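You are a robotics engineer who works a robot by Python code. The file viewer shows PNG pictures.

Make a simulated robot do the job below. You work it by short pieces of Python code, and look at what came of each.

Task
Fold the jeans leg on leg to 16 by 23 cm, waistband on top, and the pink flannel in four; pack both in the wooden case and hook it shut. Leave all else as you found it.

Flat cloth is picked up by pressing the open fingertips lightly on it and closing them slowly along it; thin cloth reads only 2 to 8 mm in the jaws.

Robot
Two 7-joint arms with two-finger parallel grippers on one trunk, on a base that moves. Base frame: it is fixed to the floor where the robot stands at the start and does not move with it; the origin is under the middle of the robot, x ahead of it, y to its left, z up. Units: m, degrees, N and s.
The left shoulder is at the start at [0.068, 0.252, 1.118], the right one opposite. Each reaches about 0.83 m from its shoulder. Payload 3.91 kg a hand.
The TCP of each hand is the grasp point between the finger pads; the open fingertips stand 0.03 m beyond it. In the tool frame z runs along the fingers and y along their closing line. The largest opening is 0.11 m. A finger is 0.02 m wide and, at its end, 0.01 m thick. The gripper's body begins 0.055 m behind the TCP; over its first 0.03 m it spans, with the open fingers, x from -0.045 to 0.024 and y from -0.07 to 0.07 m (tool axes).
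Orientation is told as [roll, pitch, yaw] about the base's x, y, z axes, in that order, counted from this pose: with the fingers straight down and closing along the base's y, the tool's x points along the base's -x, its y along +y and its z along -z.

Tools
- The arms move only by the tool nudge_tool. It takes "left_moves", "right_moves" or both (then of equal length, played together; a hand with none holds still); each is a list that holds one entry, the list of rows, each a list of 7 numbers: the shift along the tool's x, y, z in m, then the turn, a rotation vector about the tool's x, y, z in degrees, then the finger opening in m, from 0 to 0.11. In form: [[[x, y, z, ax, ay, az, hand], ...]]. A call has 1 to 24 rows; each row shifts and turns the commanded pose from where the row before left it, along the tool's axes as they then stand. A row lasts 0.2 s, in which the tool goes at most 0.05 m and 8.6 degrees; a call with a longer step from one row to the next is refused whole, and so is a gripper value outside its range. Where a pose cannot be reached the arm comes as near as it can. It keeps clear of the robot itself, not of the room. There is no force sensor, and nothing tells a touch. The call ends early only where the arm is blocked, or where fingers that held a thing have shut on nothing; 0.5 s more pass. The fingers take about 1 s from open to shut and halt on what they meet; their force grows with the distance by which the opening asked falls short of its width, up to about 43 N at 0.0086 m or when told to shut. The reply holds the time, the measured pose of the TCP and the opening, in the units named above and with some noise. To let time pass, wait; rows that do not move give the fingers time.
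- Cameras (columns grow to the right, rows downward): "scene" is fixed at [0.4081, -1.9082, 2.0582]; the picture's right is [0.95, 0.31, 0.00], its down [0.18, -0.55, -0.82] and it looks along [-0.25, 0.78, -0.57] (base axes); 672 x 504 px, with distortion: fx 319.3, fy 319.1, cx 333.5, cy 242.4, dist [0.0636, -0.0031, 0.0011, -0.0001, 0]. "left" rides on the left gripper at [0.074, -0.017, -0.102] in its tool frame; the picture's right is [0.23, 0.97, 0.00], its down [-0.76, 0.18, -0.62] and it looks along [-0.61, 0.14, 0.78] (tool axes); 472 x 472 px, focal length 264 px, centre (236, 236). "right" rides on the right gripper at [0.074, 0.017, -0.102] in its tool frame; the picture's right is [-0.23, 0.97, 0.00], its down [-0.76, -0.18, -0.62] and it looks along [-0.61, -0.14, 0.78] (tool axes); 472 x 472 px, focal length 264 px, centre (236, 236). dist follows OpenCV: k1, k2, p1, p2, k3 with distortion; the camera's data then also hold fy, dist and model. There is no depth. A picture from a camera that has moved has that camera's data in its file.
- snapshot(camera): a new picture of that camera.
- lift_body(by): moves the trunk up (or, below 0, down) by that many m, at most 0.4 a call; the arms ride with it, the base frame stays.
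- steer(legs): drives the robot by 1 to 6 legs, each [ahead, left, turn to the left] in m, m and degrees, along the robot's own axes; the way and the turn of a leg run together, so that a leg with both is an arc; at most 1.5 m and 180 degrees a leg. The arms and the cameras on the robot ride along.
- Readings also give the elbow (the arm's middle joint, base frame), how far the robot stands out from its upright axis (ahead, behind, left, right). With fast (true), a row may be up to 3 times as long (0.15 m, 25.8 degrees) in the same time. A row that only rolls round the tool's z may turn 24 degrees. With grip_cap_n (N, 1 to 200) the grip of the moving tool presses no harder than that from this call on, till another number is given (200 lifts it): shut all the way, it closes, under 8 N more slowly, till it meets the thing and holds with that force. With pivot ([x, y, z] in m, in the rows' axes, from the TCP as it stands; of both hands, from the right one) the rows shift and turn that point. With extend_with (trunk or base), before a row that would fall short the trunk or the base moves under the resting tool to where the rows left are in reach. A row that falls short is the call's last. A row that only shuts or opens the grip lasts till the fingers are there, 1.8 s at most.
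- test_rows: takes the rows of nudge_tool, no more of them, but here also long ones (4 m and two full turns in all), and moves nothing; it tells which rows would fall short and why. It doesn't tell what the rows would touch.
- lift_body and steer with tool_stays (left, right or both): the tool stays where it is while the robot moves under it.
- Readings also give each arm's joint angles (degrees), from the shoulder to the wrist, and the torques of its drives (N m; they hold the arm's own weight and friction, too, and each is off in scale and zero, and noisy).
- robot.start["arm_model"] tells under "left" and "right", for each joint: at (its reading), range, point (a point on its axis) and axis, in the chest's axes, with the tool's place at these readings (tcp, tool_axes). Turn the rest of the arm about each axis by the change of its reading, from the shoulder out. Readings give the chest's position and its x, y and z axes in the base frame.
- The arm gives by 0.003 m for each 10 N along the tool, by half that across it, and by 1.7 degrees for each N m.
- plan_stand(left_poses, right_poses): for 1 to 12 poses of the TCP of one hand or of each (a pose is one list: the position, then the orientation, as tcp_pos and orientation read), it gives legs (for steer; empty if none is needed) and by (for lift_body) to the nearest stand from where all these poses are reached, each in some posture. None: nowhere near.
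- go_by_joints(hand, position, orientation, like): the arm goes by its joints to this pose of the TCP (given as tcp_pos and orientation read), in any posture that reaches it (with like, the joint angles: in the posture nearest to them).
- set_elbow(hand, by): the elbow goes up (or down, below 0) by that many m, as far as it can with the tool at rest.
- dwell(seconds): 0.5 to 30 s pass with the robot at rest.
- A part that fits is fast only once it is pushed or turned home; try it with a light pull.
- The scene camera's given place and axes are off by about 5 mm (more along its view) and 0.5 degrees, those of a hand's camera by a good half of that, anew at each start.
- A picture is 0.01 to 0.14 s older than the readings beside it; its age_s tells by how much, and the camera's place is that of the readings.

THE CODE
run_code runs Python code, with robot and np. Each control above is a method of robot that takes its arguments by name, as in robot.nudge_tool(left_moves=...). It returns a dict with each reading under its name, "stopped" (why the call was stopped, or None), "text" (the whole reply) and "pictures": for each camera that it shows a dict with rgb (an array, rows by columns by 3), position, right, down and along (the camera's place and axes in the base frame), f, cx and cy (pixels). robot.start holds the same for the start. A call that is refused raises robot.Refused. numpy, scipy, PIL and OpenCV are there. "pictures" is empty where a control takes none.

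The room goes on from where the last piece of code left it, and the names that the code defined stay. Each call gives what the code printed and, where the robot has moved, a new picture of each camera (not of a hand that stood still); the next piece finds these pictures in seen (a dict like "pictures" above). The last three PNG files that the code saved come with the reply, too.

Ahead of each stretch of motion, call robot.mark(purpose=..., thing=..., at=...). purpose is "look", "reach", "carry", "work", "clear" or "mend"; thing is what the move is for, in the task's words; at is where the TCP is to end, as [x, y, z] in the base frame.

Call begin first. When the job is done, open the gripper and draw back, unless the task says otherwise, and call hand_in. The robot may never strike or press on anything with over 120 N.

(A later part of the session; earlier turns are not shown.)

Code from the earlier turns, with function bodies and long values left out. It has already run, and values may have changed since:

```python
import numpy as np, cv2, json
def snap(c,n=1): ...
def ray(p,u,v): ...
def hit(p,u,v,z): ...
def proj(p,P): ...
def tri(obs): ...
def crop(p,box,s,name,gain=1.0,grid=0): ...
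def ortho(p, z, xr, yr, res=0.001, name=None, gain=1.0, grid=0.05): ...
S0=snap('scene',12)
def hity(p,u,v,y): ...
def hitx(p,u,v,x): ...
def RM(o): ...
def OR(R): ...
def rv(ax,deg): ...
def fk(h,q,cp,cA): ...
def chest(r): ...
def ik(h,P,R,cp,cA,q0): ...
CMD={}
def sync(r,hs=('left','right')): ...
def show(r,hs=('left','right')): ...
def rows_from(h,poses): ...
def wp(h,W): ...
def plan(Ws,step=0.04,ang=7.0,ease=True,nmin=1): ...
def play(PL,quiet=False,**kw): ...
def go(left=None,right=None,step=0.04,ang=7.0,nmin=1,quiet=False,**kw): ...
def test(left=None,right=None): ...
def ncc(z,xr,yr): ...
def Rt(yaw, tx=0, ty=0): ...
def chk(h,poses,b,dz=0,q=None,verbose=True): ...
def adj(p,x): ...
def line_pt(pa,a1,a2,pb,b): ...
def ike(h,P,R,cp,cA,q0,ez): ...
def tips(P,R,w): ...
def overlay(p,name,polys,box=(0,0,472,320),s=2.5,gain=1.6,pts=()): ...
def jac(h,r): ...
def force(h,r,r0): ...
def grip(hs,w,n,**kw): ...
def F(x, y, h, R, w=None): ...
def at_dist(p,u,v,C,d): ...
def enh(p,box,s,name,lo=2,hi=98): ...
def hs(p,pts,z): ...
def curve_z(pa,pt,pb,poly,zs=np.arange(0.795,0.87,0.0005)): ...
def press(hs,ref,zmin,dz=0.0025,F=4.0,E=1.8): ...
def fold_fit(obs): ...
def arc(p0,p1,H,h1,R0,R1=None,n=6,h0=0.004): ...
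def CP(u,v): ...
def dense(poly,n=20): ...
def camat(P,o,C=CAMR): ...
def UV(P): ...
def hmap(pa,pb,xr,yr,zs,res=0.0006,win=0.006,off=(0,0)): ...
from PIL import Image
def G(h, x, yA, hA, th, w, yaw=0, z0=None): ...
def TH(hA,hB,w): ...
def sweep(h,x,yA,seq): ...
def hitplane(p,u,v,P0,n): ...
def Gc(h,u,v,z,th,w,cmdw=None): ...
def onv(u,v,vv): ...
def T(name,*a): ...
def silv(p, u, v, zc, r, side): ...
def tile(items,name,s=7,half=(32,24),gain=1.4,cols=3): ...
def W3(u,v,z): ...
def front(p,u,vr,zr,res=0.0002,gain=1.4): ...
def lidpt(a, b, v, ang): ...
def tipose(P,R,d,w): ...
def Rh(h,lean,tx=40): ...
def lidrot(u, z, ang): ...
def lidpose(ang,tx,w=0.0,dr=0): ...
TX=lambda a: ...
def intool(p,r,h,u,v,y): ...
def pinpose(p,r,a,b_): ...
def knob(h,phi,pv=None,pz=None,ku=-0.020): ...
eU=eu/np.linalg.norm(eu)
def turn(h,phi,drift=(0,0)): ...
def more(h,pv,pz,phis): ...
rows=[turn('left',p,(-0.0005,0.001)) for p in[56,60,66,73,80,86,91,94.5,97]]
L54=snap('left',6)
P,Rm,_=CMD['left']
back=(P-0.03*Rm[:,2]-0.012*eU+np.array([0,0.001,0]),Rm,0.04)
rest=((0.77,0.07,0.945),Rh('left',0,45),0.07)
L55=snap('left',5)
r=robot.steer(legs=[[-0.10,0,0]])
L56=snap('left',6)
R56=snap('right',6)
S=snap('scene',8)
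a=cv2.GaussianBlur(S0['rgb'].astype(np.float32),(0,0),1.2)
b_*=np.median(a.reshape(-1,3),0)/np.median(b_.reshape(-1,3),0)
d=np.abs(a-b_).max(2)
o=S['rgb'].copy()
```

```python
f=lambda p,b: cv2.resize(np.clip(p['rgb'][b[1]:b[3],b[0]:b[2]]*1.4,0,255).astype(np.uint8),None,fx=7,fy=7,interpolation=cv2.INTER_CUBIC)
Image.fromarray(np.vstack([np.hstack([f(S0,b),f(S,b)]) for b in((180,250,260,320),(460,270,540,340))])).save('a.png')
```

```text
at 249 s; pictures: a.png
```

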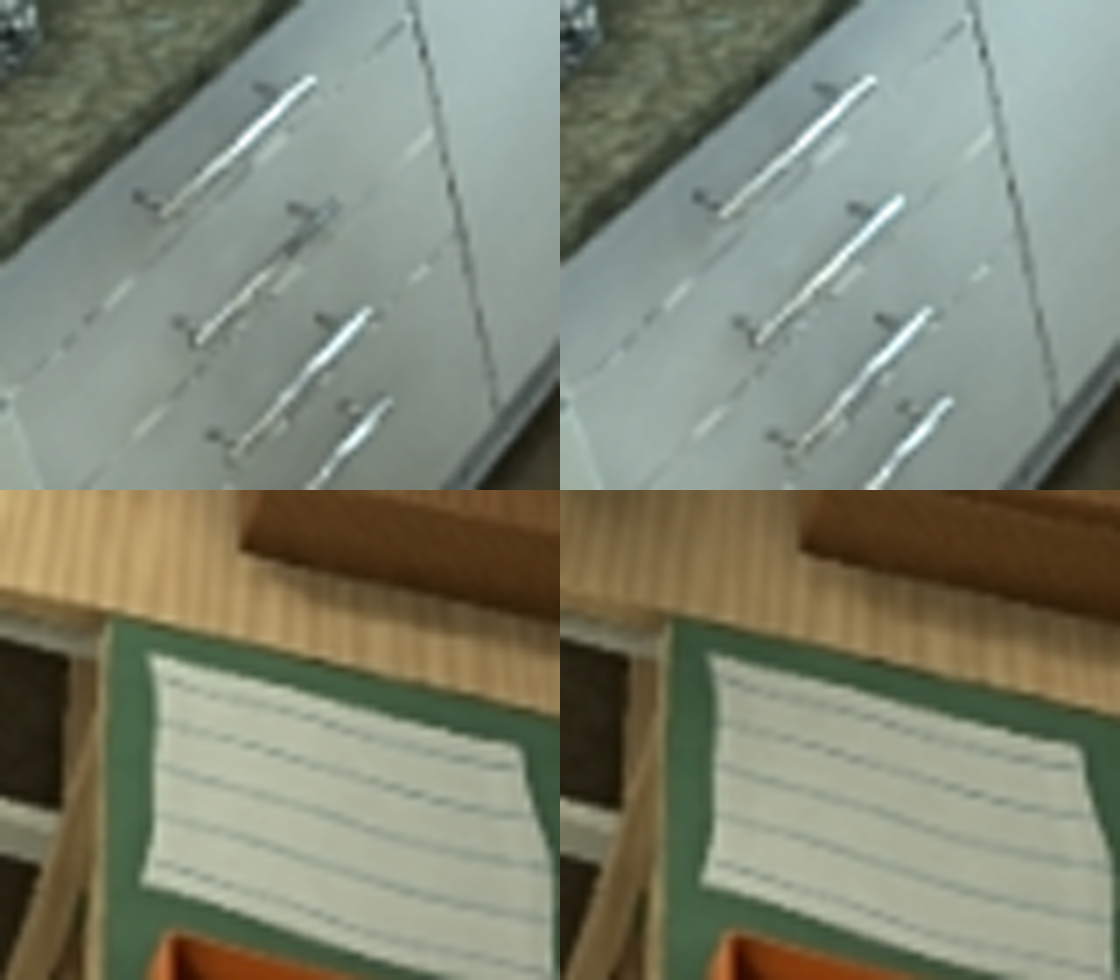

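Request:
hand_in()

```text
Handed in.
```

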